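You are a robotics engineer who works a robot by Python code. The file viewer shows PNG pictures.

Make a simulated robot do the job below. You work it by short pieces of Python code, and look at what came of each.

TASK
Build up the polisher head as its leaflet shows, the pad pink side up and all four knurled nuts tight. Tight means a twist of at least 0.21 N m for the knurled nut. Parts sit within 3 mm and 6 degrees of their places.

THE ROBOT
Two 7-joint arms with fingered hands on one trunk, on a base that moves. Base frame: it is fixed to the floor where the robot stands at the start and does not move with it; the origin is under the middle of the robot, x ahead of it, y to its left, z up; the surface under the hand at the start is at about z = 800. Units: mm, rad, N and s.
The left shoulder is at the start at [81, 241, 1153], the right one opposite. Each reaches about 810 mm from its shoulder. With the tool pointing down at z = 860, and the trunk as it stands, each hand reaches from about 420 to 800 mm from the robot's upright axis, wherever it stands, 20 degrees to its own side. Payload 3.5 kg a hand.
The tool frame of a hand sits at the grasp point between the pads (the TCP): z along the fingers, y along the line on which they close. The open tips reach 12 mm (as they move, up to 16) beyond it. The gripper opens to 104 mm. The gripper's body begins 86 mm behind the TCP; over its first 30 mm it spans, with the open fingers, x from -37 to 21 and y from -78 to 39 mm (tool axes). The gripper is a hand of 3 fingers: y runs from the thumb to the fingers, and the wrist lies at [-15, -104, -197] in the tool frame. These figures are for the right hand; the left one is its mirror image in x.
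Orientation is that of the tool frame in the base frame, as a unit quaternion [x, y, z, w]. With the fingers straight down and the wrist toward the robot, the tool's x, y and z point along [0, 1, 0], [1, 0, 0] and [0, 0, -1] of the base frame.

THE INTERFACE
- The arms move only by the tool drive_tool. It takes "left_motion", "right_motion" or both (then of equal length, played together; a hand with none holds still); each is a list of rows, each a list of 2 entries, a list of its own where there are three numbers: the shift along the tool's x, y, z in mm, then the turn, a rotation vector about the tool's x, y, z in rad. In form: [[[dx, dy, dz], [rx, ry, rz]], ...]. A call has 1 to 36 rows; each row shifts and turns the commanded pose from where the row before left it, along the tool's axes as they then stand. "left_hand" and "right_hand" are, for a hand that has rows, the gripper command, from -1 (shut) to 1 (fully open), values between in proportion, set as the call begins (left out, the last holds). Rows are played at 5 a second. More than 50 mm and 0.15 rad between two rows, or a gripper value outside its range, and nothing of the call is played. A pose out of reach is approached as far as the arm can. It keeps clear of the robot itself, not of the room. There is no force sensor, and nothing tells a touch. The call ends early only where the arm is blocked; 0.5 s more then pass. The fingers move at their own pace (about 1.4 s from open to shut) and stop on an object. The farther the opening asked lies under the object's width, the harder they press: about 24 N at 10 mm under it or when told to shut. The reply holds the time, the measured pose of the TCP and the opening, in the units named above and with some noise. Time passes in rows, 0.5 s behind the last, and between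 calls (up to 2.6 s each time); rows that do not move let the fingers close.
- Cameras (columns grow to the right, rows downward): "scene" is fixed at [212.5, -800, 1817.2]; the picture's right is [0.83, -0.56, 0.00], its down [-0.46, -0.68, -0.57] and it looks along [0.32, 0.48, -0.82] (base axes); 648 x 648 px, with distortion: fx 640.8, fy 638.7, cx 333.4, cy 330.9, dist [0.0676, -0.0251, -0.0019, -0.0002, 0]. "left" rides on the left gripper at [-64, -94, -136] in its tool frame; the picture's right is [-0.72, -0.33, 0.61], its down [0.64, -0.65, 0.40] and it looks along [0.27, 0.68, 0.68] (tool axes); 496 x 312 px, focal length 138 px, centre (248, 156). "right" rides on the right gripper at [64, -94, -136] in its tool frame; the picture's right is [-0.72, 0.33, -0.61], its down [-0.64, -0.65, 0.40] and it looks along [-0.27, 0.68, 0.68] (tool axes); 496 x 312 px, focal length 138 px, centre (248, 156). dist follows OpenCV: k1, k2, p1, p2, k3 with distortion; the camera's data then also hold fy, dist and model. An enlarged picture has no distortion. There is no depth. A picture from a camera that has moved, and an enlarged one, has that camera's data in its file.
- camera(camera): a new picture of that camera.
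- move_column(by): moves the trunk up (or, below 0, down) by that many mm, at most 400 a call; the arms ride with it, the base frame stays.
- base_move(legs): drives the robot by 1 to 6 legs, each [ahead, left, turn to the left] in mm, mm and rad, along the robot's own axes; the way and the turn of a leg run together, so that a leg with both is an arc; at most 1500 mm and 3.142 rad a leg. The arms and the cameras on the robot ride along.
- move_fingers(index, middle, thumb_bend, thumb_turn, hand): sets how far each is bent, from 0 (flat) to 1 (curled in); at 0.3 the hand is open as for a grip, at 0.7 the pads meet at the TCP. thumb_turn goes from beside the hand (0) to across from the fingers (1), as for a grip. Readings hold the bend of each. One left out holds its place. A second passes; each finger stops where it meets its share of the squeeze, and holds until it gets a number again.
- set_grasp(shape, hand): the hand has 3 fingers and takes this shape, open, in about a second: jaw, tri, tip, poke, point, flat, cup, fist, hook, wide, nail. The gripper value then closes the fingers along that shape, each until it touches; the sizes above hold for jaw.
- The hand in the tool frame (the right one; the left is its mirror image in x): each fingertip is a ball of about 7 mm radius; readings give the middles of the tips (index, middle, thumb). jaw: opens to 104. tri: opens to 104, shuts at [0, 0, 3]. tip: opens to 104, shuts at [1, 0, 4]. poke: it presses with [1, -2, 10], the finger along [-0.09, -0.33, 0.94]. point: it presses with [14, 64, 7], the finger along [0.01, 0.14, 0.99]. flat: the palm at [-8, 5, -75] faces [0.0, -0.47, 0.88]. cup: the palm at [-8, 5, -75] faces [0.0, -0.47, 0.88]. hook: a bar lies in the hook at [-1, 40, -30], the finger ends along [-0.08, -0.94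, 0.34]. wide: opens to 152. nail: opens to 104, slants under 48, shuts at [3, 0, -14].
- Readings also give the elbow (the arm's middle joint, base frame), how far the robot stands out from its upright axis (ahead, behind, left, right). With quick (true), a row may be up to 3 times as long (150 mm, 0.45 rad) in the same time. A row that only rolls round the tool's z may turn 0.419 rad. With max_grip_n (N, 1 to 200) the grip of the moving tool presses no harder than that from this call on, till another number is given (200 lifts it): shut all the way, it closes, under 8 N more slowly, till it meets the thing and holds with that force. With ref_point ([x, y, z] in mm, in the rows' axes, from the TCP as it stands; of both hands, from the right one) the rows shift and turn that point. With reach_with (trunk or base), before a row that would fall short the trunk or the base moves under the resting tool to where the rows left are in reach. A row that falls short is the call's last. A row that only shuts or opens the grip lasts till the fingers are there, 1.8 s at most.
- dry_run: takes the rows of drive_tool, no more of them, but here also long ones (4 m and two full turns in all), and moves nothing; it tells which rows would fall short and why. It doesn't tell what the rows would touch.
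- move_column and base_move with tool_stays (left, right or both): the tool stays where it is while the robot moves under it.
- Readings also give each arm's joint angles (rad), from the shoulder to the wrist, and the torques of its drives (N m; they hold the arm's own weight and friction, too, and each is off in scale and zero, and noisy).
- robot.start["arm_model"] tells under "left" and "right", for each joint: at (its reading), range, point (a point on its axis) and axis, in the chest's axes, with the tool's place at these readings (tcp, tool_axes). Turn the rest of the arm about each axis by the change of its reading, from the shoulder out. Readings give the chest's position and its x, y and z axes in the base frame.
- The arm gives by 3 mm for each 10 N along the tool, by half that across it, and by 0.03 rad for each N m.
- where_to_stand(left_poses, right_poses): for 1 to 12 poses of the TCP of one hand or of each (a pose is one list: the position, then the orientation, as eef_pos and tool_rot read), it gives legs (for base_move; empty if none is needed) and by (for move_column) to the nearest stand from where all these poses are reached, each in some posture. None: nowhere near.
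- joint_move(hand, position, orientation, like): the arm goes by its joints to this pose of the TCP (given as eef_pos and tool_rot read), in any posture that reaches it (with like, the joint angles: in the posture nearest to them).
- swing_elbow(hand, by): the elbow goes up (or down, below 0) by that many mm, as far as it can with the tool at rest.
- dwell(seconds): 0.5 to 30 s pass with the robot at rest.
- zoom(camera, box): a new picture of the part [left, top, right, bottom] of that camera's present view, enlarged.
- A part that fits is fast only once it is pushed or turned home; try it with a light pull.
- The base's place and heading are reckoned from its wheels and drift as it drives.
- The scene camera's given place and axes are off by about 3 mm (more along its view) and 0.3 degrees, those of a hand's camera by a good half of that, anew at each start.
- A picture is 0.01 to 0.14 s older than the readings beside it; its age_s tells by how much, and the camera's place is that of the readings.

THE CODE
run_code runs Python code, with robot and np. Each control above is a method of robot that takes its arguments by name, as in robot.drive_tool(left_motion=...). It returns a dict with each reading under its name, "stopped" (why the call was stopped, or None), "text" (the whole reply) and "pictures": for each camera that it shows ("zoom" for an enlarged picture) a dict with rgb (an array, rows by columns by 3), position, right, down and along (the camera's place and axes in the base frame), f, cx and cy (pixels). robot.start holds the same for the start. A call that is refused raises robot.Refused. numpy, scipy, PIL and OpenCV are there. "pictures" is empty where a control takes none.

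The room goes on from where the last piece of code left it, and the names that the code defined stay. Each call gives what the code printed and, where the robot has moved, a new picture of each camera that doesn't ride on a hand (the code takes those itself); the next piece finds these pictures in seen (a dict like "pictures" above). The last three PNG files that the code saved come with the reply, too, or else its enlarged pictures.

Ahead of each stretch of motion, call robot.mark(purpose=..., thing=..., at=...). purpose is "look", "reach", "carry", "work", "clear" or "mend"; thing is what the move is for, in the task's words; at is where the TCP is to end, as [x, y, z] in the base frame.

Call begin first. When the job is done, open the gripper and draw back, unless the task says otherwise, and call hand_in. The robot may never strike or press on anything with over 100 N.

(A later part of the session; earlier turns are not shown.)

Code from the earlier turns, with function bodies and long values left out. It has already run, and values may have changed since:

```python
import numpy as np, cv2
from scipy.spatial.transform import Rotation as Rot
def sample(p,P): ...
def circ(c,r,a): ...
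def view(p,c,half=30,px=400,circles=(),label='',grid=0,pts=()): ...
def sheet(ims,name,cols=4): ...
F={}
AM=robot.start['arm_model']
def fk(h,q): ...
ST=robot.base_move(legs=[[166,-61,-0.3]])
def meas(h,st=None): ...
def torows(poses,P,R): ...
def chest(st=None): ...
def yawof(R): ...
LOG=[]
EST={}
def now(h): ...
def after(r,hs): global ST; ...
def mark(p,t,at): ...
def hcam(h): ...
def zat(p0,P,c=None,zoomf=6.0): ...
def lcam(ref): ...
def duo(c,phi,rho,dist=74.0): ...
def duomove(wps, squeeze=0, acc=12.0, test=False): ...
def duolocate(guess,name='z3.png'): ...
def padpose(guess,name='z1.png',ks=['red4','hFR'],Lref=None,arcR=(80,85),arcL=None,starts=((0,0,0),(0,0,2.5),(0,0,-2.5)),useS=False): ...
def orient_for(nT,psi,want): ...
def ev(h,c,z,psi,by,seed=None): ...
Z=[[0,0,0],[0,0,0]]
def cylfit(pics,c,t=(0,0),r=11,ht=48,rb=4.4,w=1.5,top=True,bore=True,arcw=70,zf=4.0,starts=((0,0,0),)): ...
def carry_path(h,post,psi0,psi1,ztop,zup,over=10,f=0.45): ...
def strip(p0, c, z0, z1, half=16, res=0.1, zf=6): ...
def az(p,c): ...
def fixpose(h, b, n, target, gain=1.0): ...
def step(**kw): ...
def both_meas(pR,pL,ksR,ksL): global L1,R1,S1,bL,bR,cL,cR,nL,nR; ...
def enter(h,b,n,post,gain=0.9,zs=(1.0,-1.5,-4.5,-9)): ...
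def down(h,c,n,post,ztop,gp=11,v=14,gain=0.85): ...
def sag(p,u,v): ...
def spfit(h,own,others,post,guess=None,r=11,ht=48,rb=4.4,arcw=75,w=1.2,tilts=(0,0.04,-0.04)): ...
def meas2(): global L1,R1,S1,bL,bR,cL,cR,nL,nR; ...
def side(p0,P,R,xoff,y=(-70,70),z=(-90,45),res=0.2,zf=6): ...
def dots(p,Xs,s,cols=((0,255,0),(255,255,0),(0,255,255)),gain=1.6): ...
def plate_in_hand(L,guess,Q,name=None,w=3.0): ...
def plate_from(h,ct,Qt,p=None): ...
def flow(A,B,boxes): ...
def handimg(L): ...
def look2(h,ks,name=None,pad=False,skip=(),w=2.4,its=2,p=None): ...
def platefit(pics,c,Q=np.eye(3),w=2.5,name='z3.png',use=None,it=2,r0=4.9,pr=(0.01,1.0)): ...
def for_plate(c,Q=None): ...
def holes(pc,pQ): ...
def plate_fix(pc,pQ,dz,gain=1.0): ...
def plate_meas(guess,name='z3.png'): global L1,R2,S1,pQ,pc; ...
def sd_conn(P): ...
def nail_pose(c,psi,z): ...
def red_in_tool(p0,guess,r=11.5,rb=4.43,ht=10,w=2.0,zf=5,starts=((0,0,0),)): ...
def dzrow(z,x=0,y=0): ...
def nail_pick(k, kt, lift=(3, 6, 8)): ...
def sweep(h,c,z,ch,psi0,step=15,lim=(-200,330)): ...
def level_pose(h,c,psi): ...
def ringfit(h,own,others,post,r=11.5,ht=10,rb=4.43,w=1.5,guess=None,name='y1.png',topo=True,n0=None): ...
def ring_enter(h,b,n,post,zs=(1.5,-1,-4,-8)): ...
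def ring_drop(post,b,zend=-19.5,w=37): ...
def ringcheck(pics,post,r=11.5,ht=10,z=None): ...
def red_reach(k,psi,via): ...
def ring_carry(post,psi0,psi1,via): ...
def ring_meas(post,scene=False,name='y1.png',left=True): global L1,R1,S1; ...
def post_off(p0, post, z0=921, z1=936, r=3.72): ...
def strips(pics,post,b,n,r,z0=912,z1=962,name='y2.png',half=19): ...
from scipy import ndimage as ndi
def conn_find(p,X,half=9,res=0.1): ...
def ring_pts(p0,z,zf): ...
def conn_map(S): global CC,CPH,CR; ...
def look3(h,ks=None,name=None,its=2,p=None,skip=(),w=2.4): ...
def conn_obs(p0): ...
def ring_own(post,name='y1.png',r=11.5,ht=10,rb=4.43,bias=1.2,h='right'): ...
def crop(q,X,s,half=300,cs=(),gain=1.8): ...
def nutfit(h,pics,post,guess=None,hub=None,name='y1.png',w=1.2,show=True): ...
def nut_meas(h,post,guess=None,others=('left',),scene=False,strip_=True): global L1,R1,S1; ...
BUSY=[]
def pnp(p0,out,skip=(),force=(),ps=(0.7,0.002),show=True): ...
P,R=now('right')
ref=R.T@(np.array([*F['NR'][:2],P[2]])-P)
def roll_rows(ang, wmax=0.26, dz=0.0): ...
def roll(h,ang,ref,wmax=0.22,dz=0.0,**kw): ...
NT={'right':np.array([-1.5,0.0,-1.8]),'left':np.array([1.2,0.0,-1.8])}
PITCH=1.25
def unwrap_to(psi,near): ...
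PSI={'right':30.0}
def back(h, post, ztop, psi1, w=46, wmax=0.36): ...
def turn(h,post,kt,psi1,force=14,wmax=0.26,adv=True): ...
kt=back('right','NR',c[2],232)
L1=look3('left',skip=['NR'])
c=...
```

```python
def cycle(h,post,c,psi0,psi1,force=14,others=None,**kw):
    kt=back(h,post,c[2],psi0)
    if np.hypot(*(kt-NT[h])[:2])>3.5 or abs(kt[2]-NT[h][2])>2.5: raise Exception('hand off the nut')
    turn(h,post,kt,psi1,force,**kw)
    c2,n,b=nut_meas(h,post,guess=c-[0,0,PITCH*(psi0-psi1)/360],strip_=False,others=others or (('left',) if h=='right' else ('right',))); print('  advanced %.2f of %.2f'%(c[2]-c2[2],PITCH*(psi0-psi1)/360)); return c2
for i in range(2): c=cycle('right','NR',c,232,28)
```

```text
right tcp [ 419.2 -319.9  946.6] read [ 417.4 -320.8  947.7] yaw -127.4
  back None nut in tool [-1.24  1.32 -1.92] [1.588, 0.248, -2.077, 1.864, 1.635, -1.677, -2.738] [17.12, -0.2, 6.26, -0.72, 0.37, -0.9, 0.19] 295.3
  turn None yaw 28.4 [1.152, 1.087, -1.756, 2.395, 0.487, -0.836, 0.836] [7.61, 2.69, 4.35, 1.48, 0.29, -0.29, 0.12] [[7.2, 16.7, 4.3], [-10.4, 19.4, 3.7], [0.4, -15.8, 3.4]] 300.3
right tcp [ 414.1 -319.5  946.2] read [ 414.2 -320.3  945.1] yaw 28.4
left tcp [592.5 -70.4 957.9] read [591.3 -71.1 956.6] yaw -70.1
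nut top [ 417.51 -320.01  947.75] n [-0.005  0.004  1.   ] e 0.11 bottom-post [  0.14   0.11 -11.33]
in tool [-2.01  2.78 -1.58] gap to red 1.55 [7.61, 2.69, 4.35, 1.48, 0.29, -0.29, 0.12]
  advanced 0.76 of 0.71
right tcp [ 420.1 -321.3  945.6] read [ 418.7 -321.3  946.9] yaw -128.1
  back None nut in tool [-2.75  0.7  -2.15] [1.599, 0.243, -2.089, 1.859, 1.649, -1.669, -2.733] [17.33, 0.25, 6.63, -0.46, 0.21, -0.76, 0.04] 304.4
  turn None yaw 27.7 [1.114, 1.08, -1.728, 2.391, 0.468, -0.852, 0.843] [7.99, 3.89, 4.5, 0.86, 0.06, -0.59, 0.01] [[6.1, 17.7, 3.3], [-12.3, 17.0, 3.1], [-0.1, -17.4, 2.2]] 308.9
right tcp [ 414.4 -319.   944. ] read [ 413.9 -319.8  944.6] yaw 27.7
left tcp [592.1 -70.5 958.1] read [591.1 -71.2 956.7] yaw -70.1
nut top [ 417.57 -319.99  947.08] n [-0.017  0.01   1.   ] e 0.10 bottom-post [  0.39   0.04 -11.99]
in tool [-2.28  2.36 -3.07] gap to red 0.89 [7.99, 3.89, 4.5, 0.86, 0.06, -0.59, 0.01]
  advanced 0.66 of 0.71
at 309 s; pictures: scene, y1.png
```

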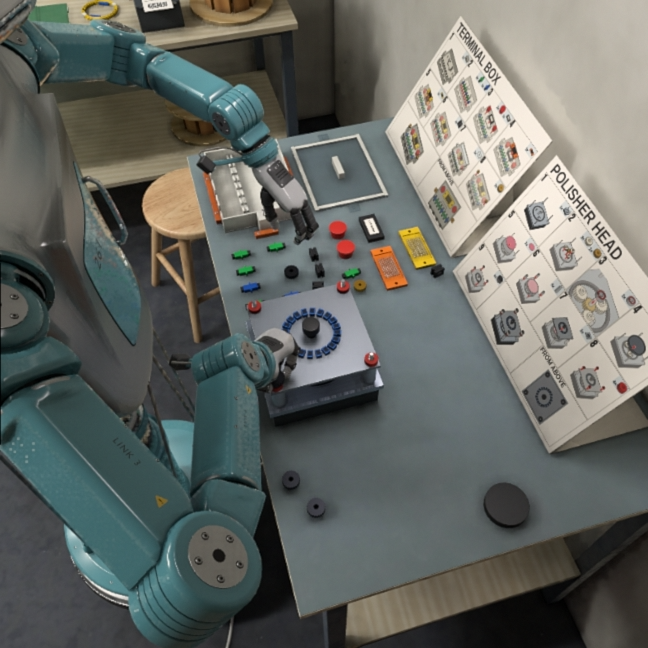

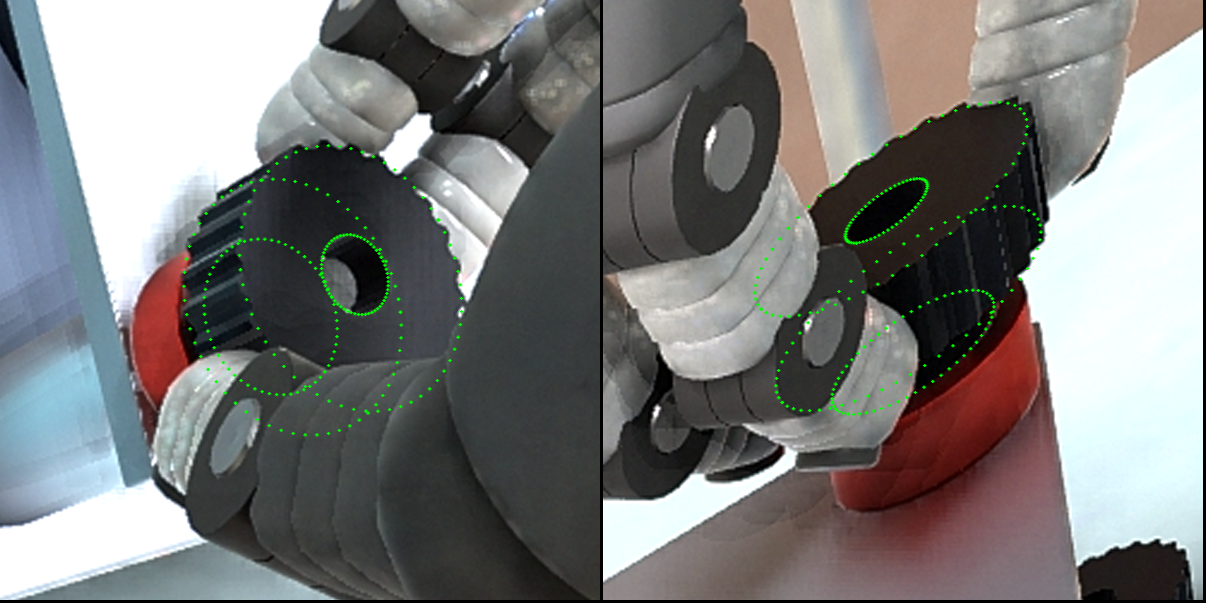

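```python
c=cycle('right','NR',c,232,28)
def jac(h,q,ch,X):
    p,r_,ax,pt=fk(h,np.array(q)); A=ax@ch[1].T; Pw=ch[0]+pt@ch[1].T
    return np.vstack([np.cross(A,(X-Pw)/1000).T,A.T])
J=jac('right',ST['right_joint angles'],chest(),c); print(J.round(3))
```

```text
right tcp [ 419.7 -321.8  945. ] read [ 418.6 -322.   945.9] yaw -127.9
  back None nut in tool [-2.77  0.08 -2.06] [1.578, 0.255, -2.073, 1.859, 1.628, -1.679, -2.738] [17.35, -0.47, 6.58, -0.39, 0.31, -0.95, 0.19] 312.9
  turn None yaw 28.4 [1.133, 1.072, -1.74, 2.395, 0.475, -0.853, 0.84] [8.18, 1.7, 5.2, 1.33, 0.09, 0.43, 0.2] [[5.1, 15.5, 4.4], [-11.1, 16.8, 4.4], [-1.2, -18.2, 1.8]] 317.6
right tcp [ 415.1 -316.4  944.7] read [ 415.2 -316.2  945.3] yaw 28.4
left tcp [592.  -70.7 958.2] read [591.  -71.4 956.8] yaw -70.1
nut top [ 417.45 -319.95  946.41] n [-0.018  0.002  1.   ] e 0.12 bottom-post [  0.27   0.21 -12.66]
in tool [-4.2   0.36 -1.76] gap to red 0.22 [8.18, 1.7, 5.2, 1.33, 0.09, 0.43, 0.2]
  advanced 0.67 of 0.71
[[ 0.339 -0.044  0.344 -0.203 -0.157  0.032 -0.009]
 [-0.106 -0.418 -0.018  0.342  0.065  0.202  0.034]
 [ 0.276 -0.045  0.282  0.198 -0.05   0.078  0.007]
 [-0.298 -0.458  0.139  0.599  0.433  0.841  0.53 ]
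 [-0.955  0.143 -0.963 -0.103  0.875 -0.307  0.295]
 [-0.    -0.878 -0.23   0.794 -0.214  0.446 -0.795]]
at 318 s; pictures: scene, y1.png
```

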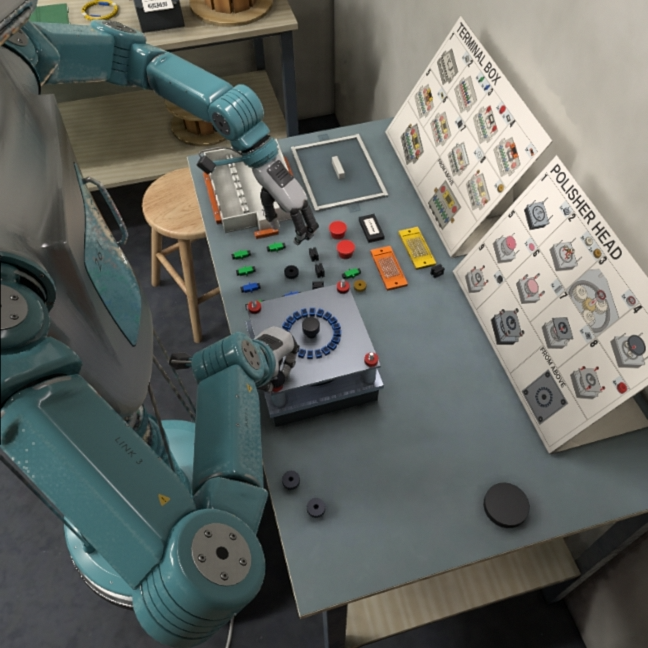

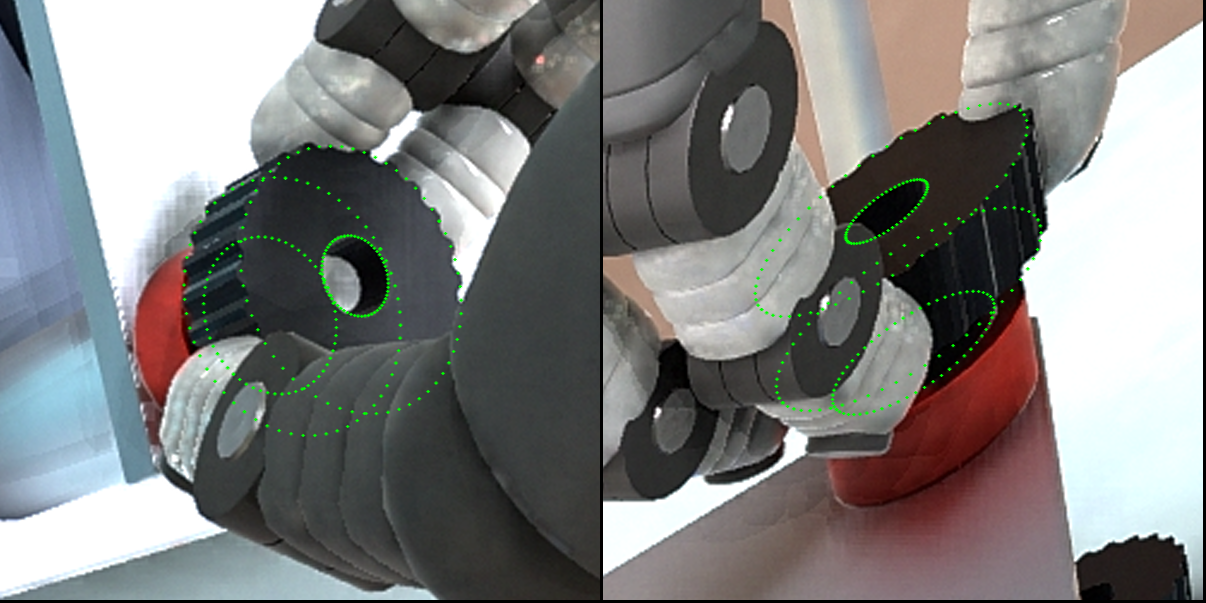

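```python
def wristM(h,st):
    q=np.array(st[h+'_joint angles']); p,r_,ax,pt=fk(h,q); A=(ax@r_)[4:]; rr=r_.T@(p-pt[5]); tau=np.array(st[h+'_joint torques'])[4:]
    if abs(np.linalg.det(A))<0.3: return None
    M=np.linalg.solve(A,tau); return M,M@rr/rr[2],rr
rows=[]
for st in LOG:
    w=wristM('right',st)
    if w is None or meas('right',st)[1][2,2]>-0.998: continue
    rows.append((st['clock'],w[1],*w[0],yawof(meas('right',st)[1]),st['right_gripper_width']))
rows=np.array(rows); print(w[2].round(0),len(rows),'mean %.3f sd %.3f'%(rows[:,1].mean(),rows[:,1].std()))
for r_ in rows[rows[:,0]>255]: print(np.round(r_,2).tolist())
m=(rows[:,0]>172)&(rows[:,0]<197); print('at rest, repeated',rows[m,1].round(2))
```

```text
[ 15. 104. 197.] 129 mean 0.051 sd 0.064
[256.0, 0.15, -0.55, 0.14, 0.12, 59.98, 36.6]
[256.5, -0.04, -0.49, -0.01, 0.01, 59.98, 36.6]
[258.3, 0.06, -0.52, -0.01, 0.11, 59.98, 16.2]
[259.4, -0.07, -0.81, 0.25, -0.14, 59.98, 15.9]
[262.6, 0.07, -0.69, 0.02, 0.11, 119.54, 16.6]
[263.2, 0.04, -0.7, 0.07, 0.06, 119.67, 16.6]
[264.5, 0.14, -0.71, 0.12, 0.14, 119.67, 16.6]
[265.4, 0.03, -0.7, 0.06, 0.06, 119.67, 16.6]
[266.6, 0.06, -0.72, 0.16, 0.03, 119.67, 36.4]
[269.0, 0.1, -0.66, 0.16, 0.07, 150.41, 36.2]
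[269.9, 0.03, -0.84, 0.26, -0.04, 150.51, 96.0]
[271.8, 0.12, -0.71, 0.19, 0.07, 149.84, 45.6]
[272.4, 0.02, -0.71, 0.11, 0.02, 149.84, 45.9]
[273.9, 0.0, -0.81, 0.15, -0.01, 149.84, 20.2]
[276.7, -0.02, -0.91, 0.3, -0.11, -169.86, 18.6]
[278.0, 0.01, -0.81, 0.14, -0.01, -169.77, 18.6]
[279.0, -0.03, -0.64, -0.02, 0.03, -169.77, 18.7]
[282.3, 0.15, -0.37, 0.57, -0.13, 30.0, 18.7]
[286.5, -0.04, -0.98, 0.16, -0.05, -128.07, 44.3]
[291.3, 0.11, -0.11, 0.58, -0.18, 27.74, 18.9]
[295.3, 0.14, -0.98, 0.11, 0.16, -127.45, 47.0]
[300.3, 0.17, 0.4, 0.05, 0.11, 28.41, 21.7]
[304.4, -0.03, -0.78, 0.11, -0.03, -128.07, 46.3]
[308.9, 0.12, 0.45, -0.31, 0.24, 27.74, 22.9]
[312.9, 0.12, -1.0, 0.17, 0.11, -127.81, 45.2]
[317.6, 0.15, -0.33, 0.35, -0.01, 28.4, 20.7]
at rest, repeated [0.04 0.05 0.05 0.08 0.04 0.06 0.03 0.04 0.05 0.09 0.08 0.03 0.06 0.04]
at 318 s; pictures: none, as the robot has not moved
```

```python
def nutphase(p0,c,n=None,zf=5):
    p=zat(p0,c,zoomf=zf if p0['cam']!='scene' else 6); a=np.radians(np.arange(0,360,0.5))
    I=np.mean([sample(p,circ(c,r_,a)).mean(1) for r_ in (14.0,14.2,14.4)],0); I=np.log(I+10); I=I-ndi.gaussian_filter1d(I,16,mode='wrap'); I=np.clip(I,-.25,.25)
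    if n is None: return sorted([(round(abs((I*np.exp(1j*k*a)).mean()),4),k) for k in range(16,40)])[-3:]
    z_=-(I*np.exp(1j*n*a)).mean(); return round(np.degrees(np.angle(z_))/n,2),round(abs(z_),3)
kt=back('right','NR',c[2],175); R1=look3('right',skip=['NR']); print(nutphase(R1,c),nutphase(lcam(L1),c))
sheet([np.clip(view(zat(R1,c,zoomf=5),c,20,600)*2.5,0,255).astype(np.uint8)],'y1.png',1)
```

```text
right tcp [ 417.2 -322.8  943.6] read [ 415.8 -322.6  944.4] yaw 174.9
  back None nut in tool [-2.61  0.   -2.84] [1.504, 0.45, -1.951, 1.689, 1.957, -1.504, -2.199] [16.75, 0.32, 7.09, -0.7, 0.64, -0.67, 0.12] 321.4
right tcp [ 417.2 -322.8  943.6] read [ 415.8 -322.6  944.4] yaw 174.9
[(np.float64(0.0295), 25), (np.float64(0.0584), 23), (np.float64(0.0593), 24)] [(np.float64(0.0359), 25), (np.float64(0.0453), 24), (np.float64(0.0874), 23)]
at 321 s; pictures: scene, y1.png
```

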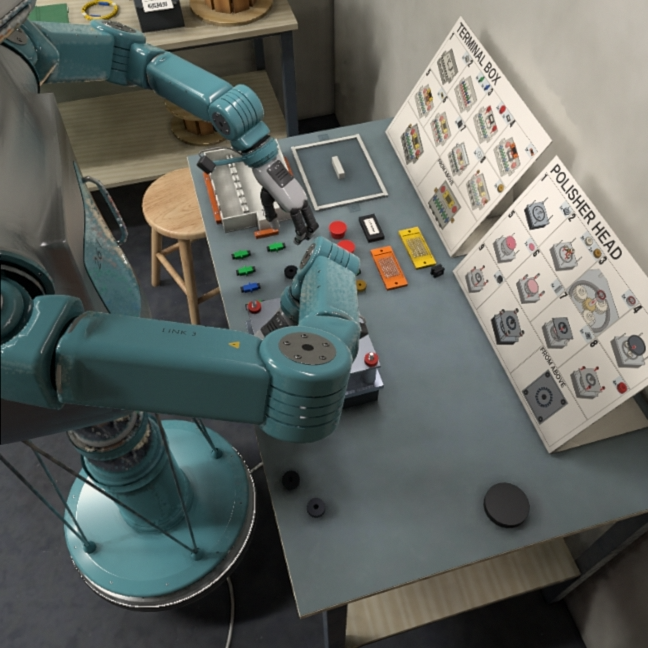

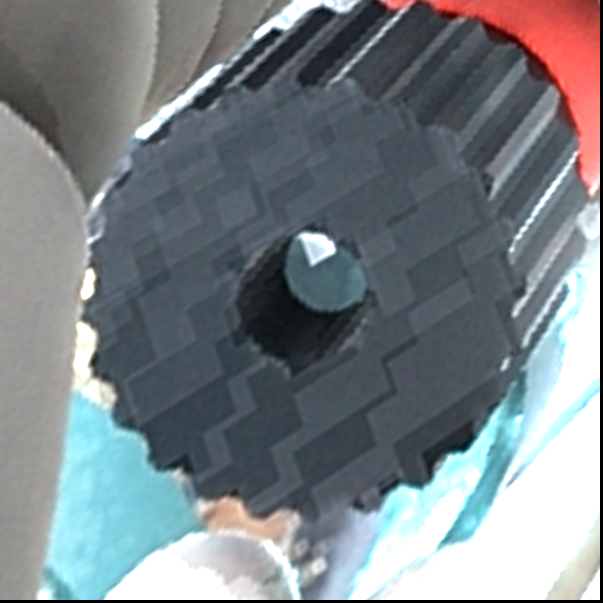

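```python
def twist(h):
    w=wristM(h,ST); return round(float(w[1]),2),w[0].round(2)
def more(h,post,kt,deg,wmax=0.12):
    ang=np.radians(deg); mark('work','knurled nut',now(h)[0])
    r=robot.drive_tool(**{h+'_motion':roll_rows(ang,wmax,0)},ref_point=[float(kt[0]),float(kt[1]),0.]); after(r,0); EST.pop(h,None); PSI[h]-=deg
    print('  more',r['stopped'],'yaw %.1f'%yawof(meas(h)[1]),'twist',twist(h),ST[h+'_fingertips'],ST['clock'])
turn('right','NR',kt,120,force=200,wmax=0.15); print('twist',twist('right'))
c,n,b=nut_meas('right','NR',guess=c-[0,0,0.2],strip_=False); print(nutphase(R1,c,23),nutphase(L1,c,23),nutphase(R1,c,24),nutphase(L1,c,24))
```

```text
turn None yaw 119.5 [1.463, 0.757, -1.915, 1.836, 2.03, -1.054, -1.566] [16.96, 0.13, 10.15, 0.11, 0.91, 0.79, 0.1] [[5.7, 14.3, 3.8], [-11.9, 14.7, 3.4], [1.0, -18.9, 2.3]] 324.4
twist (0.18, array([-0.99, -0.57,  0.55]))
right tcp [ 414.4 -321.7  943.1] read [ 414.3 -320.2  942. ] yaw 119.7
left tcp [591.8 -70.9 958.1] read [590.8 -71.7 956.8] yaw -70.1
nut top [ 417.52 -320.09  946.17] n [ 0.009 -0.002  1.   ] e 0.12 bottom-post [ -0.08   0.13 -12.9 ]
in tool [-3.51 -0.12 -3.03] gap to red -0.03 [16.96, 0.13, 10.15, 0.11, 0.91, 0.79, 0.1]
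(np.float64(5.99), np.float64(0.041)) (np.float64(0.69), np.float64(0.055)) (np.float64(-3.11), np.float64(0.044)) (np.float64(-3.52), np.float64(0.034))
at 324 s; pictures: scene, y1.png
```

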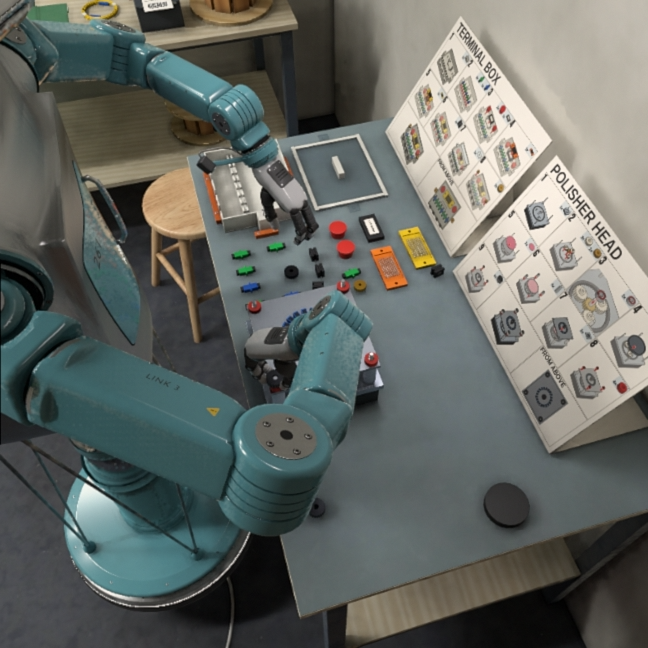

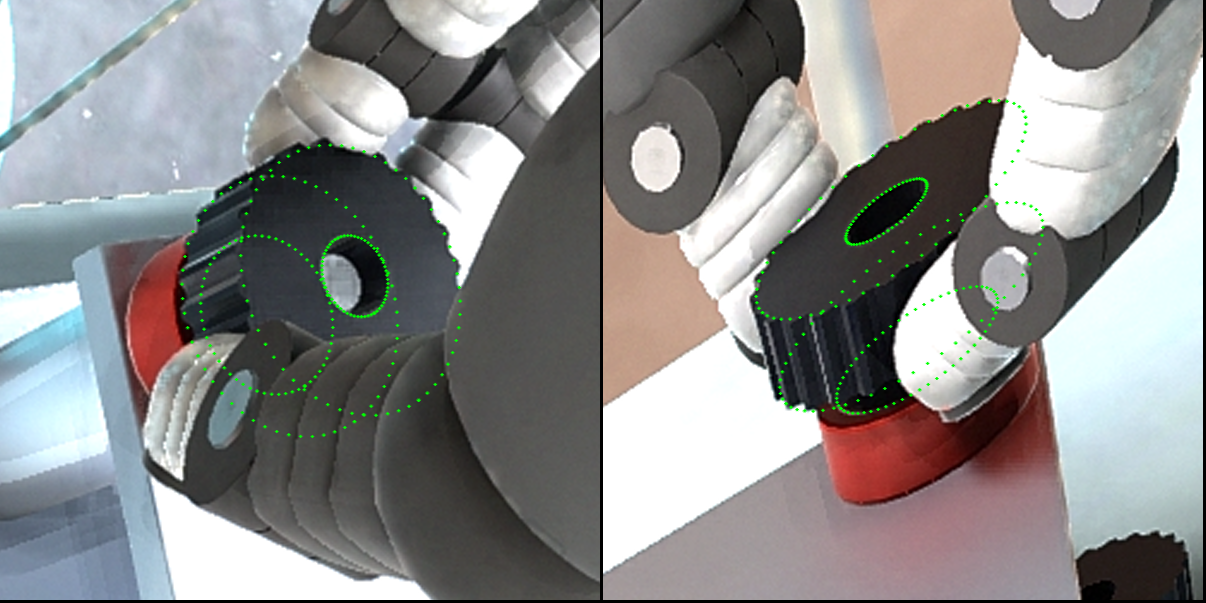

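```python
P,R=now('right'); kt=R.T@(c-P)
more('right','NR',kt,25)
c,n,b=nut_meas('right','NR',guess=c,strip_=False); print(nutphase(R1,c,24),nutphase(L1,c,24))
```

```text
more None yaw 94.9 twist (0.18, array([-1.31, -0.89,  0.75])) [[5.7, 14.3, 3.8], [-11.9, 14.7, 3.4], [0.7, -19.1, 2.8]] 325.6
right tcp [ 413.9 -320.2  942.7] read [ 413.5 -321.   942.7] yaw 94.8
left tcp [591.9 -70.9 958.4] read [590.8 -71.6 957. ] yaw -70.1
nut top [ 417.62 -320.1   946.02] n [-0.003 -0.001  1.   ] e 0.12 bottom-post [  0.21   0.1  -13.05]
in tool [-3.71 -0.24 -3.29] gap to red -0.18 [16.11, 0.1, 9.12, 0.03, 0.57, 1.58, 0.06]
(np.float64(3.45), np.float64(0.028)) (np.float64(2.99), np.float64(0.024))
at 326 s; pictures: scene, y1.png
```

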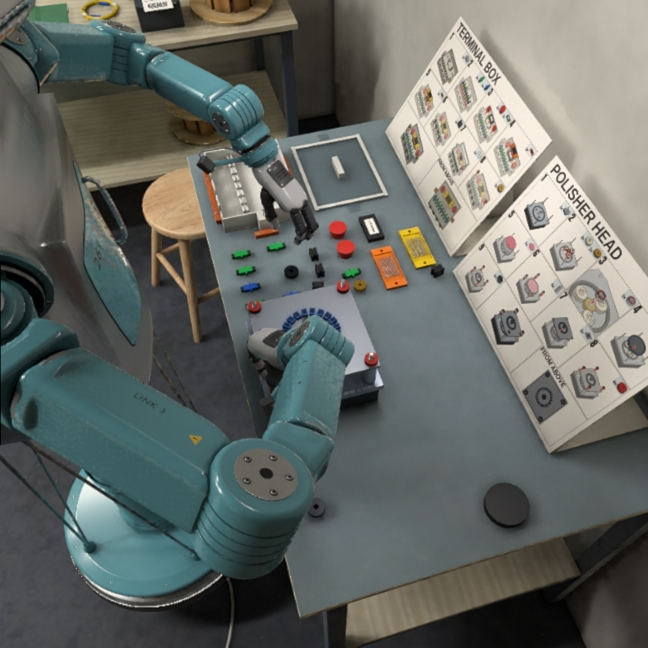

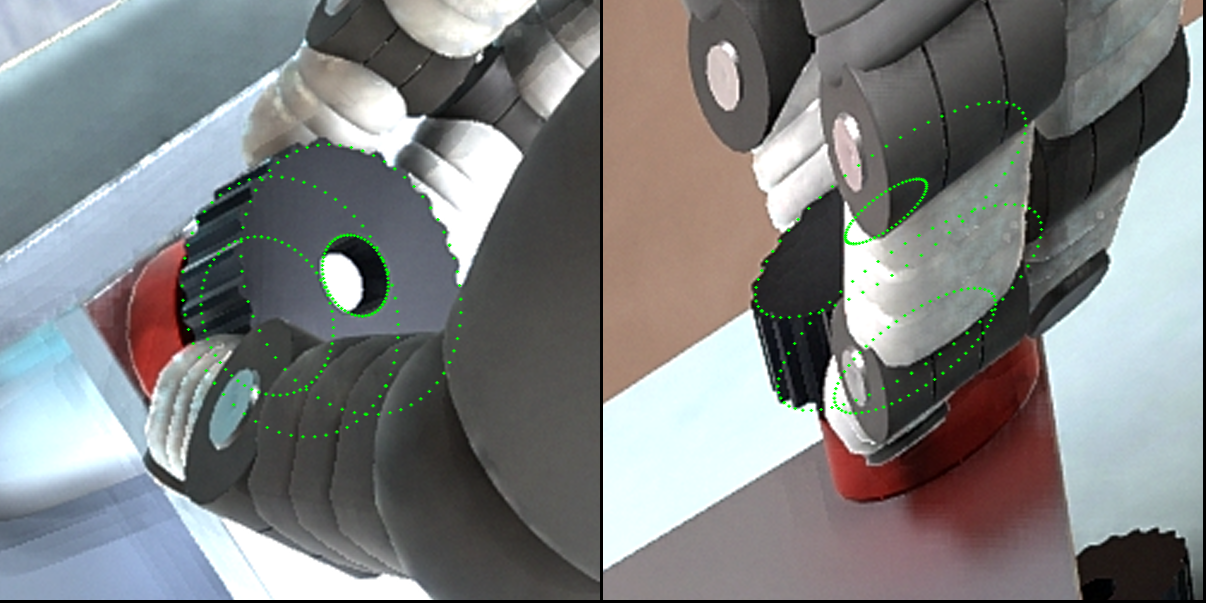

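```python
def more(h,post,kt,deg,wmax=0.12,shift=(0,0)):
    ang=np.radians(deg); mark('work','knurled nut',now(h)[0]); rows=roll_rows(ang,wmax,0); rows[0][0][0]=float(shift[0]); rows[0][0][1]=float(shift[1])
    r=robot.drive_tool(**{h+'_motion':rows},ref_point=[float(kt[0]-shift[0]),float(kt[1]-shift[1]),0.]); after(r,0); EST.pop(h,None); PSI[h]-=deg
    print('  more',r['stopped'],'yaw %.1f'%yawof(meas(h)[1]),'twist',twist(h),ST[h+'_fingertips'],ST['clock'])
P,R=now('right'); kt=R.T@(c-P)
more('right','NR',kt,30,shift=(-1.2,0))
c,n,b=nut_meas('right','NR',guess=c,strip_=False); print(nutphase(R1,c,24),nutphase(L1,c,24))
```

```text
more None yaw 64.7 twist (0.09, array([-1.96, -0.42,  0.47])) [[5.7, 14.3, 3.8], [-11.9, 14.7, 3.4], [0.7, -19.1, 2.8]] 327.1
right tcp [ 414.1 -318.1  942.9] read [ 414.5 -318.2  943.5] yaw 64.7
left tcp [591.6 -70.9 958.4] read [590.6 -71.6 957. ] yaw -70.0
nut top [ 417.53 -320.05  945.94] n [-0.04   0.01   0.999] e 0.13 bottom-post [  0.71  -0.02 -13.12]
in tool [-3.9  -0.28 -3.07] gap to red -0.24 [13.39, 0.0, 9.03, 0.1, 0.08, 2.05, 0.12]
(np.float64(2.92), np.float64(0.035)) (np.float64(2.66), np.float64(0.026))
at 327 s; pictures: scene, y1.png
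```

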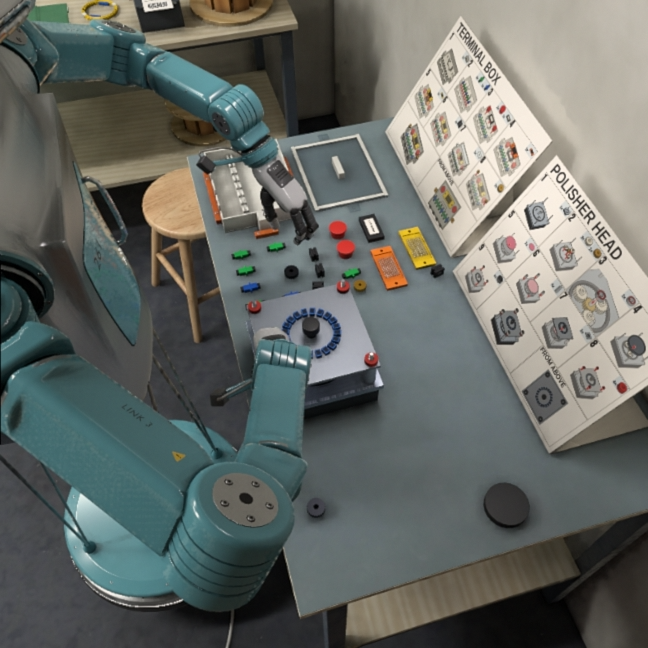

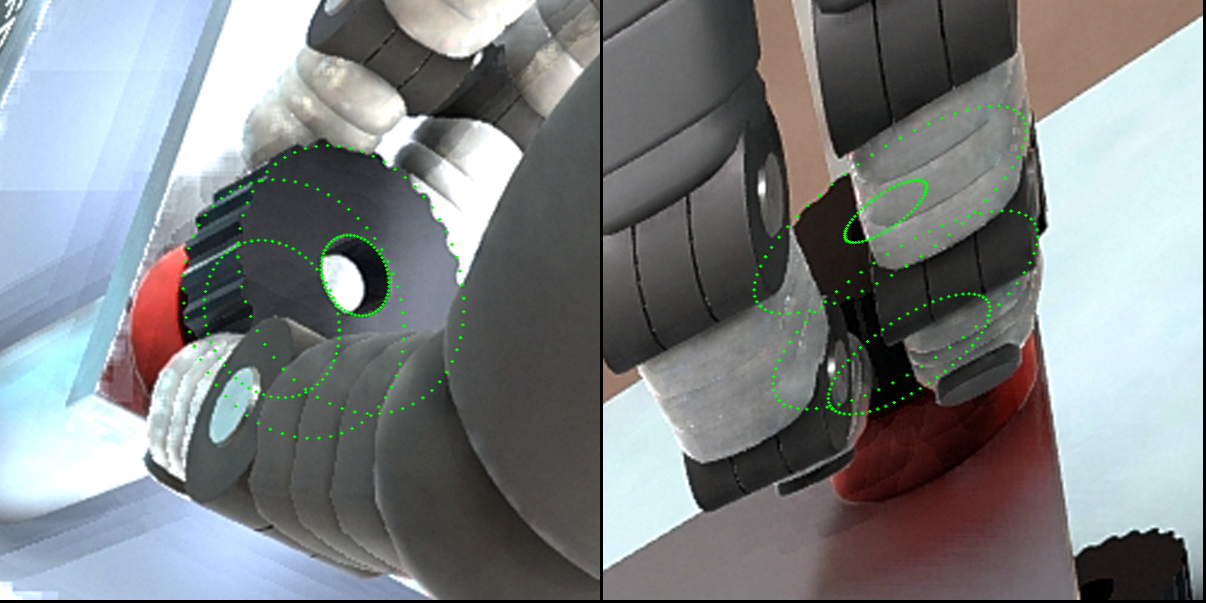

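```python
P,R=now('right'); kt=R.T@(c-P)
more('right','NR',kt,37,shift=(-0.8,0),wmax=0.15)
c,n,b=nut_meas('right','NR',guess=c,strip_=True); print(nutphase(R1,c,24),nutphase(L1,c,24))
```

```text
more None yaw 27.7 twist (0.09, array([-1.72,  0.06,  0.19])) [[4.7, 12.4, 3.8], [-11.9, 14.7, 3.4], [-1.6, -18.8, 2.6]] 328.7
right tcp [ 416.  -314.9  942.9] read [ 416.6 -314.8  943.1] yaw 27.8
left tcp [591.7 -70.9 958.2] read [590.7 -71.6 956.9] yaw -70.1
nut top [ 417.52 -320.01  945.95] n [-0.017  0.01   1.   ] e 0.12 bottom-post [ 3.400e-01  1.000e-02 -1.312e+01]
in tool [-5.22 -1.06 -3.06] gap to red -0.25 [12.73, 1.85, 9.46, 1.06, -0.9, 1.06, 0.19]
left t [-0.97  0.25  0.  ] ring side offset -0.33 post seen at -0.86
(np.float64(1.26), np.float64(0.036)) (np.float64(-0.17), np.float64(0.015))
at 329 s; pictures: scene, y1.png, z1.png
```

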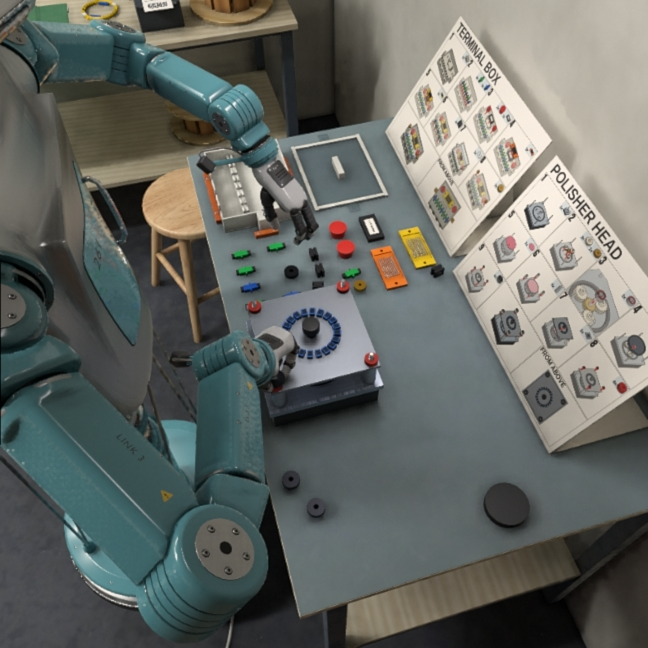

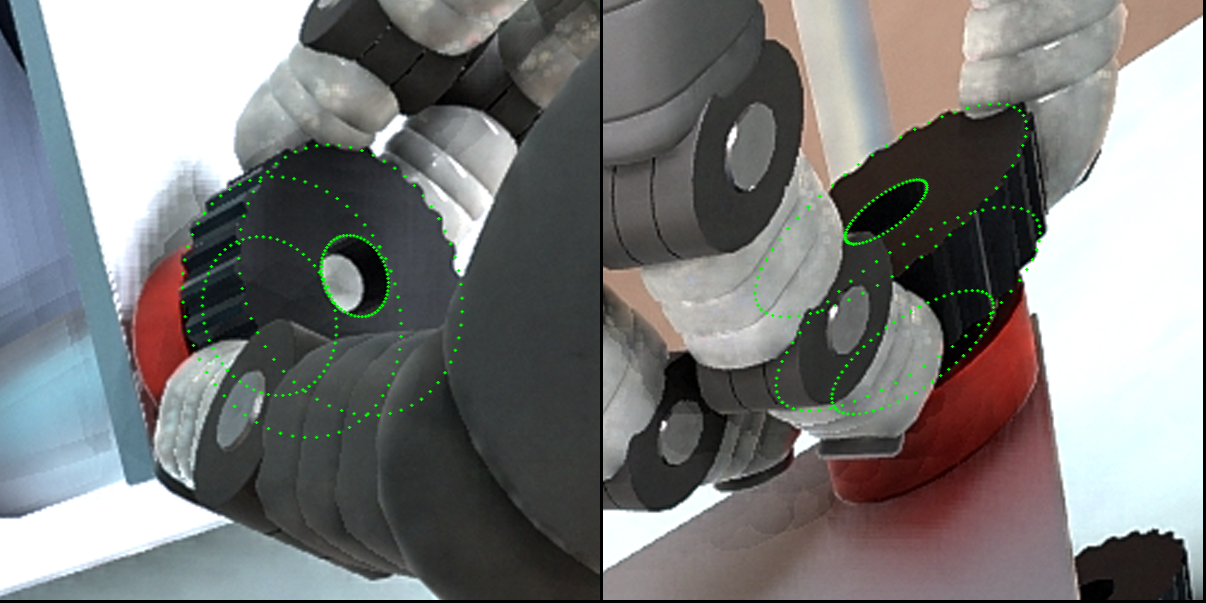

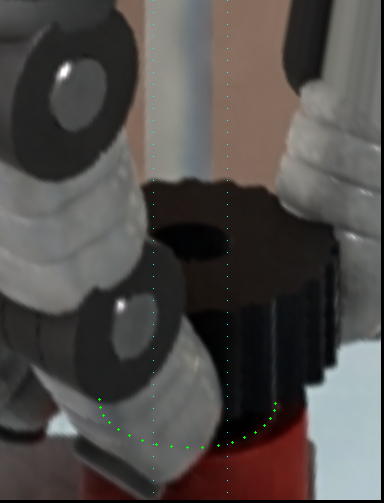

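```python
kt=back('right','NR',c[2],185); print('twist',twist('right'))
c,n,b=nut_meas('right','NR',guess=c,strip_=True); print(nutphase(R1,c,24),nutphase(L1,c,24))
```

```text
right tcp [ 420.8 -323.9  945.2] read [ 419.7 -323.6  945.1] yaw -174.9
  back None nut in tool [-4.05  2.99 -0.76] [1.536, 0.4, -1.986, 1.686, 1.934, -1.548, -2.32] [16.91, 0.49, 6.46, -0.37, 0.5, -0.54, 0.2] 332.5
twist (0.16, array([-0.73,  0.17,  0.12]))
right tcp [ 420.8 -323.9  945.1] read [ 419.7 -323.6  945.1] yaw -174.9
left tcp [592.  -70.6 958. ] read [591.1 -71.4 956.7] yaw -70.0
nut top [ 417.46 -320.2   945.83] n [0.007 0.001 1.   ] e 0.12 bottom-post [ -0.11  -0.04 -13.24]
in tool [-4.01  2.99 -0.67] gap to red -0.37 [16.91, 0.49, 6.46, -0.37, 0.5, -0.54, 0.2]
left t [-0.97  0.25  0.  ] ring side offset 0.09 post seen at -1.42
(np.float64(0.39), np.float64(0.071)) (np.float64(0.74), np.float64(0.044))
at 333 s; pictures: scene, y1.png, z1.png
```

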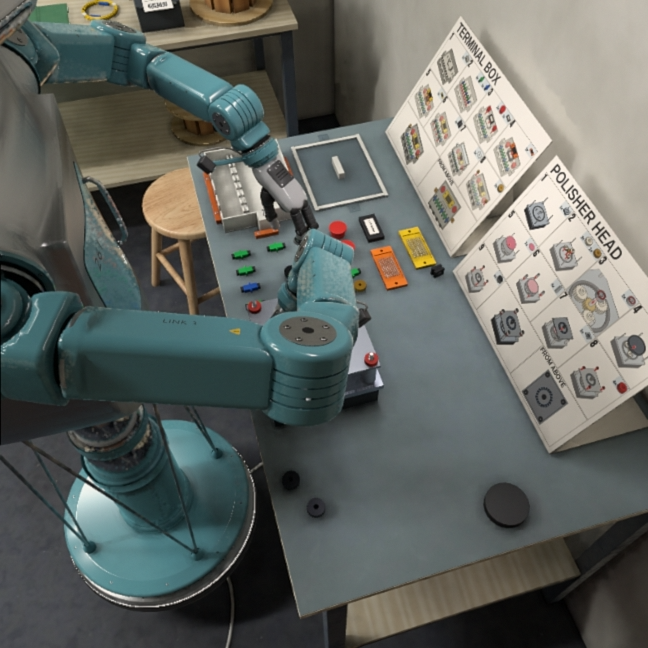

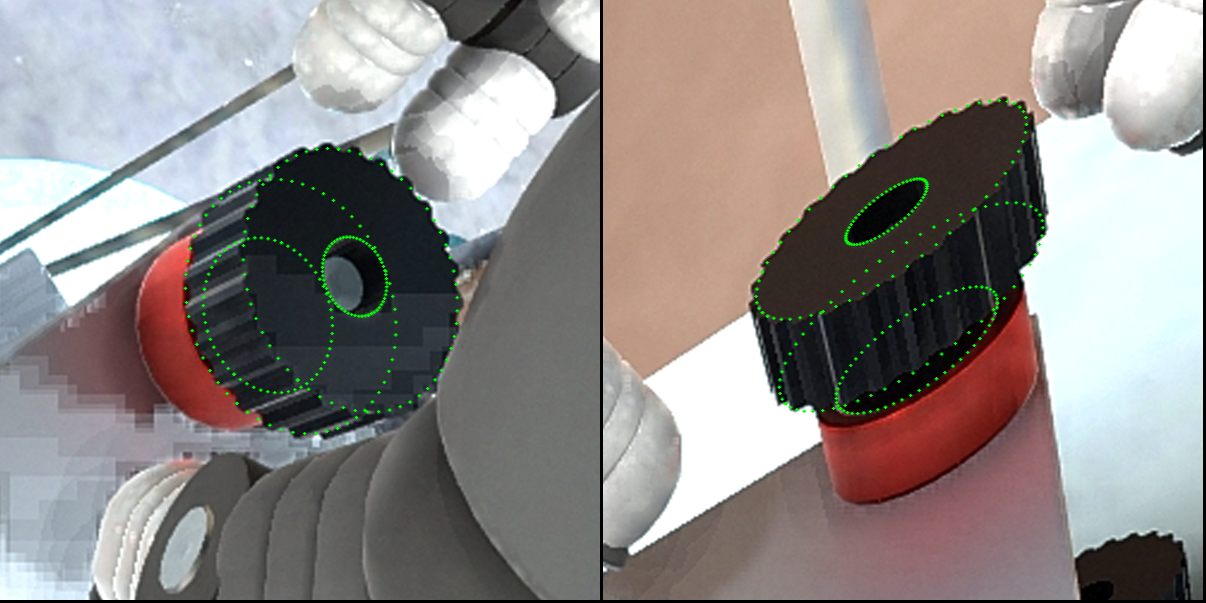

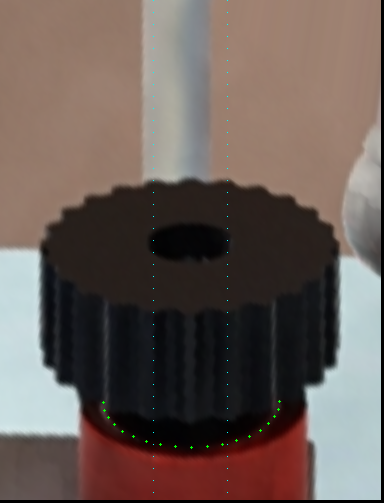

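```python
NT={'right':np.array([-0.4,0.0,-1.8]),'left':np.array([0.3,0.0,-1.8])}
def centre(h,post,ztop,gain=0.9):
    P,R=now(h); top=np.array([*F[post][:2],ztop]); d=gain*(R.T@(top-P)-NT[h]); mark('work','knurled nut',P+R@d)
    r=robot.drive_tool(**{h+'_motion':[dzrow(d[2],d[0],d[1])]}); after(r,0); EST.pop(h,None)
    look3(h,skip=[post]+BUSY); P,R=now(h); kt=R.T@(top-P); print('  centred',kt.round(2),'twist',twist(h)); return kt
kt=centre('right','NR',c[2])
turn('right','NR',kt,185-37,force=200,wmax=0.12,adv=False); print('twist',twist('right'))
c,n,b=nut_meas('right','NR',guess=c,strip_=False); print(nutphase(R1,c,24),nutphase(L1,c,24))
```

```text
right tcp [ 417.8 -321.2  943.9] read [ 416.7 -321.2  943.8] yaw -175.0
  centred [-1.02  0.26 -1.92] twist (0.14, array([-0.74,  0.19,  0.09]))
  turn None yaw 148.0 [1.506, 0.583, -1.95, 1.726, 2.051, -1.3, -1.916] [15.61, -0.43, 7.88, 0.12, 1.64, -0.81, 0.39] [[5.0, 15.2, 3.6], [-11.3, 16.2, 4.2], [-3.4, -19.6, 3.0]] 336.5
twist (0.26, array([-1.77,  0.41,  0.18]))
right tcp [ 417.  -321.4  944.2] read [ 416.4 -321.3  943.9] yaw 148.1
left tcp [592.1 -70.9 958.1] read [591.3 -71.5 956.7] yaw -70.0
nut top [ 417.52 -320.06  945.82] n [ 0.009 -0.012  1.   ] e 0.11 bottom-post [ -0.09   0.32 -13.25]
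in tool [-1.42  0.3  -1.66] gap to red -0.38 [15.61, -0.43, 7.88, 0.12, 1.64, -0.81, 0.39]
(np.float64(3.37), np.float64(0.015)) (np.float64(0.8), np.float64(0.047))
at 337 s; pictures: scene, y1.png
```

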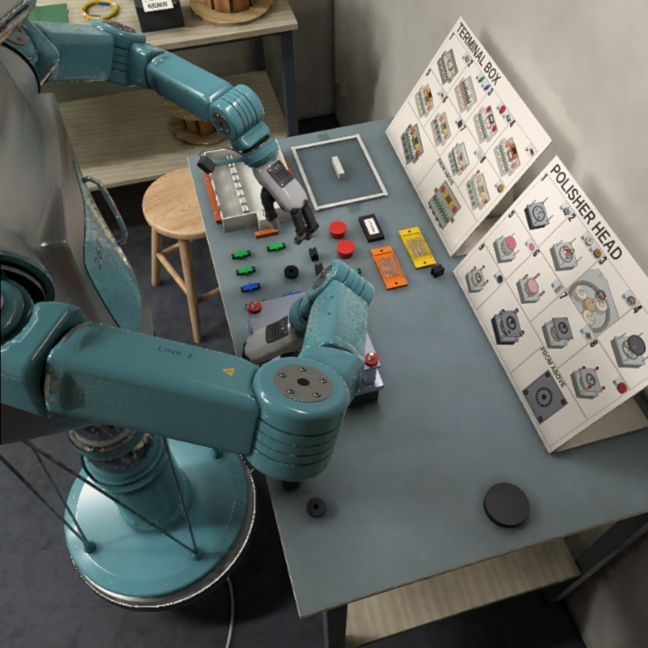

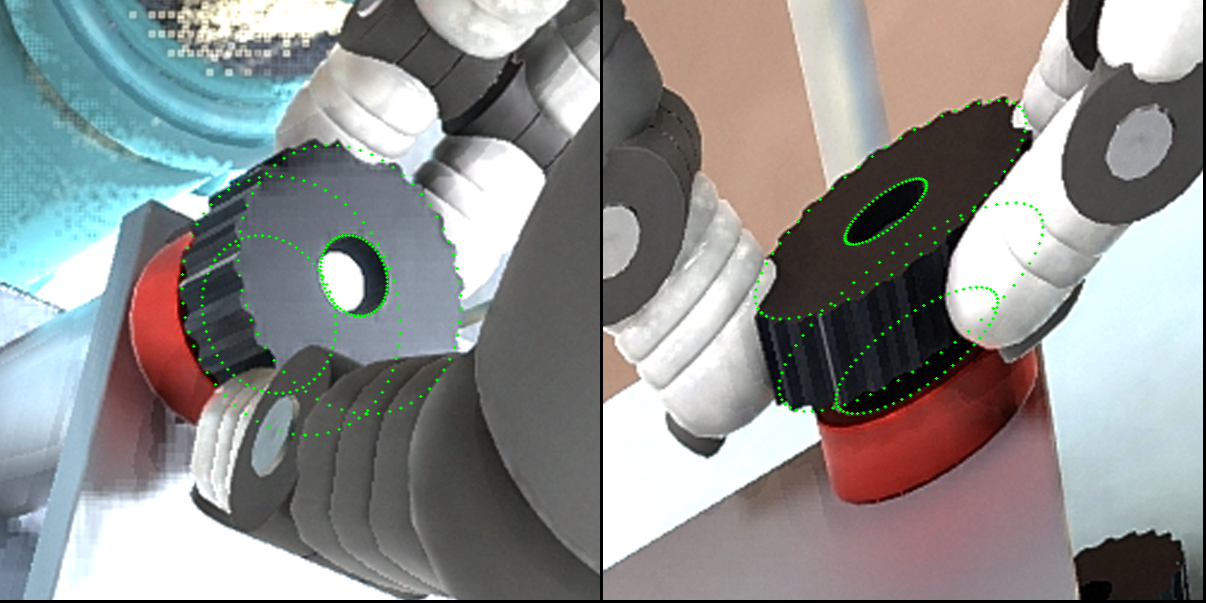

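```python
def frames(h,q):
    A=AM[h]; Rk=np.eye(3); Rs=[]
    p,r_,ax,pt=fk(h,np.array(q)); dq=np.array(q)-np.array(A['at'])
    for k in range(7):
        Rk=Rot.from_rotvec(ax[k]*dq[k]).as_matrix()@Rk; Rs.append(Rk)
    return p,r_,ax,pt,Rs
def gravrow(h,st):
    cp,cR=chest(st); g=cR.T@np.array([0,0,9.81]); p,r_,ax,pt,Rs=frames(h,st[h+'_joint angles']); Y=np.zeros((7,28))
    for i in range(7):
        for k in range(i,7):
            Y[i,4*k]=ax[i]@np.cross((pt[k]-pt[i])/1000,g)
            Y[i,4*k+1:4*k+4]=[ax[i]@np.cross(Rs[k][:,j],g) for j in range(3)]
    return Y
def fitgrav(h,sts):
    Y=np.array([gravrow(h,s) for s in sts]); T=np.array([s[h+'_joint torques'] for s in sts]); sc=np.ones(7); z0=np.zeros(7); sig=np.array([.6,.6,.4,.4,.12,.12,.07]); wt=np.ones(T.shape)
    for it in range(30):
        A=np.concatenate([Y*sc[None,:,None],np.tile(np.eye(7)[None],(len(sts),1,1))],2)*(wt/sig)[:,:,None]; y=T*wt/sig
        reg=np.diag([0.05]*28+[1.0]*4+[3.0]*3)
        x=np.linalg.lstsq(np.vstack([A.reshape(-1,35),reg]),np.r_[y.ravel(),np.zeros(35)],rcond=None)[0]; z0=x[28:]; G=Y@x[:28]
        sc=((wt**2*G*(T-z0)).sum(0)/sig**2+300)/((wt**2*G*G).sum(0)/sig**2+300); sc/=sc.mean(); res=T-z0-G*sc; wt=1/np.sqrt(1+(res/sig/1.5)**2)
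    return dict(x=x[:28],z0=z0,sc=sc),res
seen_q=set(); free=[]
for st in LOG:
    key=tuple(np.round(st['right_joint angles'],2))
    if st['right_gripper_width']>30 or st['clock']>200 and st['clock']<278.5:
        if 85<st['clock']<131: continue
        if key in seen_q: continue
        seen_q.add(key); free.append(st)
GM={}; GM['right'],res=fitgrav('right',free); print(len(free),GM['right']['sc'].round(3),GM['right']['z0'].round(2),res.std(0).round(3))
for j in (4,5,6): print(j+1,np.percentile(res[:,j],[2,10,25,50,75,90,98]).round(2))
def ext(h,st):
    m=GM[h]; return (np.array(st[h+'_joint torques'])-m['z0'])/m['sc']-gravrow(h,st)@m['x']
SIG=res.std(0)
def wrench(h,st=None,tilt=0.06):
    st=st or ST; P,R=meas(h,st); J=jac(h,st[h+'_joint angles'],chest(st),P+R@np.array([0,0,3.])); e=ext(h,st)
    Jt=np.vstack([R.T@J[:3],R.T@J[3:]]).T/SIG[:,None]; A=np.vstack([Jt,[[0,0,0,1/tilt,0,0],[0,0,0,0,1/tilt,0]]]); y=np.r_[e/SIG,0,0]
    w=np.linalg.lstsq(A,y,rcond=None)[0]; return w,np.sqrt(np.diag(np.linalg.inv(A.T@A))),e
for st in LOG:
    if st['clock']>276: w,sd,e=wrench('right',st); print(st['clock'],'w %.0f'%st['right_gripper_width'],'yaw %.0f'%yawof(meas('right',st)[1]),'F',w[:3].round(1),'Mxy',w[3:5].round(2),'T %.2f'%w[5],'e',e[4:].round(2))
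print(sd.round(2))
```

```text
86 [1.206 0.799 1.137 0.831 0.965 1.062 1.001] [-0.07 -0.03 -0.36 -1.14  0.17  0.1   0.08] [0.905 0.424 0.658 0.334 0.132 0.203 0.072]
5 [-0.32 -0.09 -0.05 -0.    0.05  0.07  0.17]
6 [-0.56 -0.29 -0.1   0.    0.08  0.13  0.21]
7 [-0.15 -0.1  -0.06  0.    0.06  0.07  0.09]
276.7 w 19 yaw -170 F [ 0.3 -0.1 -0.9] Mxy [-0.    0.01] T -0.08 e [-0.03 -0.24 -0.02]
278.0 w 19 yaw -170 F [-0.3 -0.1 -0.2] Mxy [-0.    0.01] T -0.04 e [ 0.02 -0.04 -0.03]
279.0 w 19 yaw -170 F [-1.   0.4  2.9] Mxy [-0.01  0.01] T -0.07 e [ 0.01  0.17 -0.1 ]
282.3 w 19 yaw 30 F [ 2.4 -0.5  0.7] Mxy [ 0.   -0.01] T 0.07 e [ 0.41 -0.02  0.13]
286.5 w 44 yaw -128 F [ 0.  -0.1 -1.1] Mxy [-0.    0.01] T -0.12 e [-0.07 -0.18 -0.05]
291.3 w 19 yaw 28 F [ 2.9 -1.   2.6] Mxy [-0.   -0.02] T 0.01 e [ 0.52 -0.09  0.09]
295.3 w 47 yaw -127 F [-0.1 -0.1 -1. ] Mxy [-0.  0.] T 0.08 e [ 0.07 -0.13  0.08]
300.3 w 22 yaw 28 F [ 0.4 -4.1  0.8] Mxy [ 0.   -0.02] T 0.06 e [ 0.44 -0.81  0.01]
304.4 w 46 yaw -128 F [ 0.1 -0.  -0.3] Mxy [ 0.01 -0.  ] T -0.09 e [-0.1   0.01 -0.07]
308.9 w 23 yaw 28 F [-2.  -5.2 -0.1] Mxy [-0.   -0.01] T 0.04 e [ 0.21 -1.08 -0.1 ]
312.9 w 45 yaw -128 F [-0.3 -0.6 -2.3] Mxy [-0.    0.02] T 0.03 e [ 0.01 -0.17  0.08]
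317.6 w 21 yaw 28 F [1.5 0.6 3.1] Mxy [ 0.   -0.01] T 0.07 e [ 0.24 -0.12  0.09]
321.4 w 45 yaw 175 F [ 0.4  0.3 -0.5] Mxy [-0.01 -0.01] T 0.02 e [ 0.09 -0.14  0.01]
324.4 w 18 yaw 120 F [-3.3  0.4 -3.4] Mxy [ 0.01 -0.01] T 0.08 e [ 0.29  0.8  -0.01]
325.6 w 17 yaw 95 F [-4.2  2.4 -1.2] Mxy [-0.   -0.01] T 0.10 e [ 0.06  1.25 -0.05]
327.1 w 17 yaw 65 F [-3.   4.7  0.1] Mxy [-0.01 -0.  ] T 0.11 e [-0.15  1.22  0.01]
328.7 w 16 yaw 28 F [-1.7  4.3 -3. ] Mxy [0.   0.01] T 0.08 e [-0.78  0.49  0.08]
332.5 w 46 yaw -175 F [0.3 1.  1.3] Mxy [ 0.01 -0.  ] T 0.09 e [-0.01  0.05  0.09]
333.0 w 46 yaw -175 F [-0.3 -0.1  0.2] Mxy [0.   0.02] T 0.06 e [-0.02  0.01  0.08]
336.5 w 18 yaw 148 F [ 0.2  3.3 -3.5] Mxy [-0.01  0.01] T 0.23 e [ 1.05 -0.45  0.28]
[0.73 0.74 1.53 0.06 0.06 0.09]
at 337 s; pictures: none, as the robot has not moved
```

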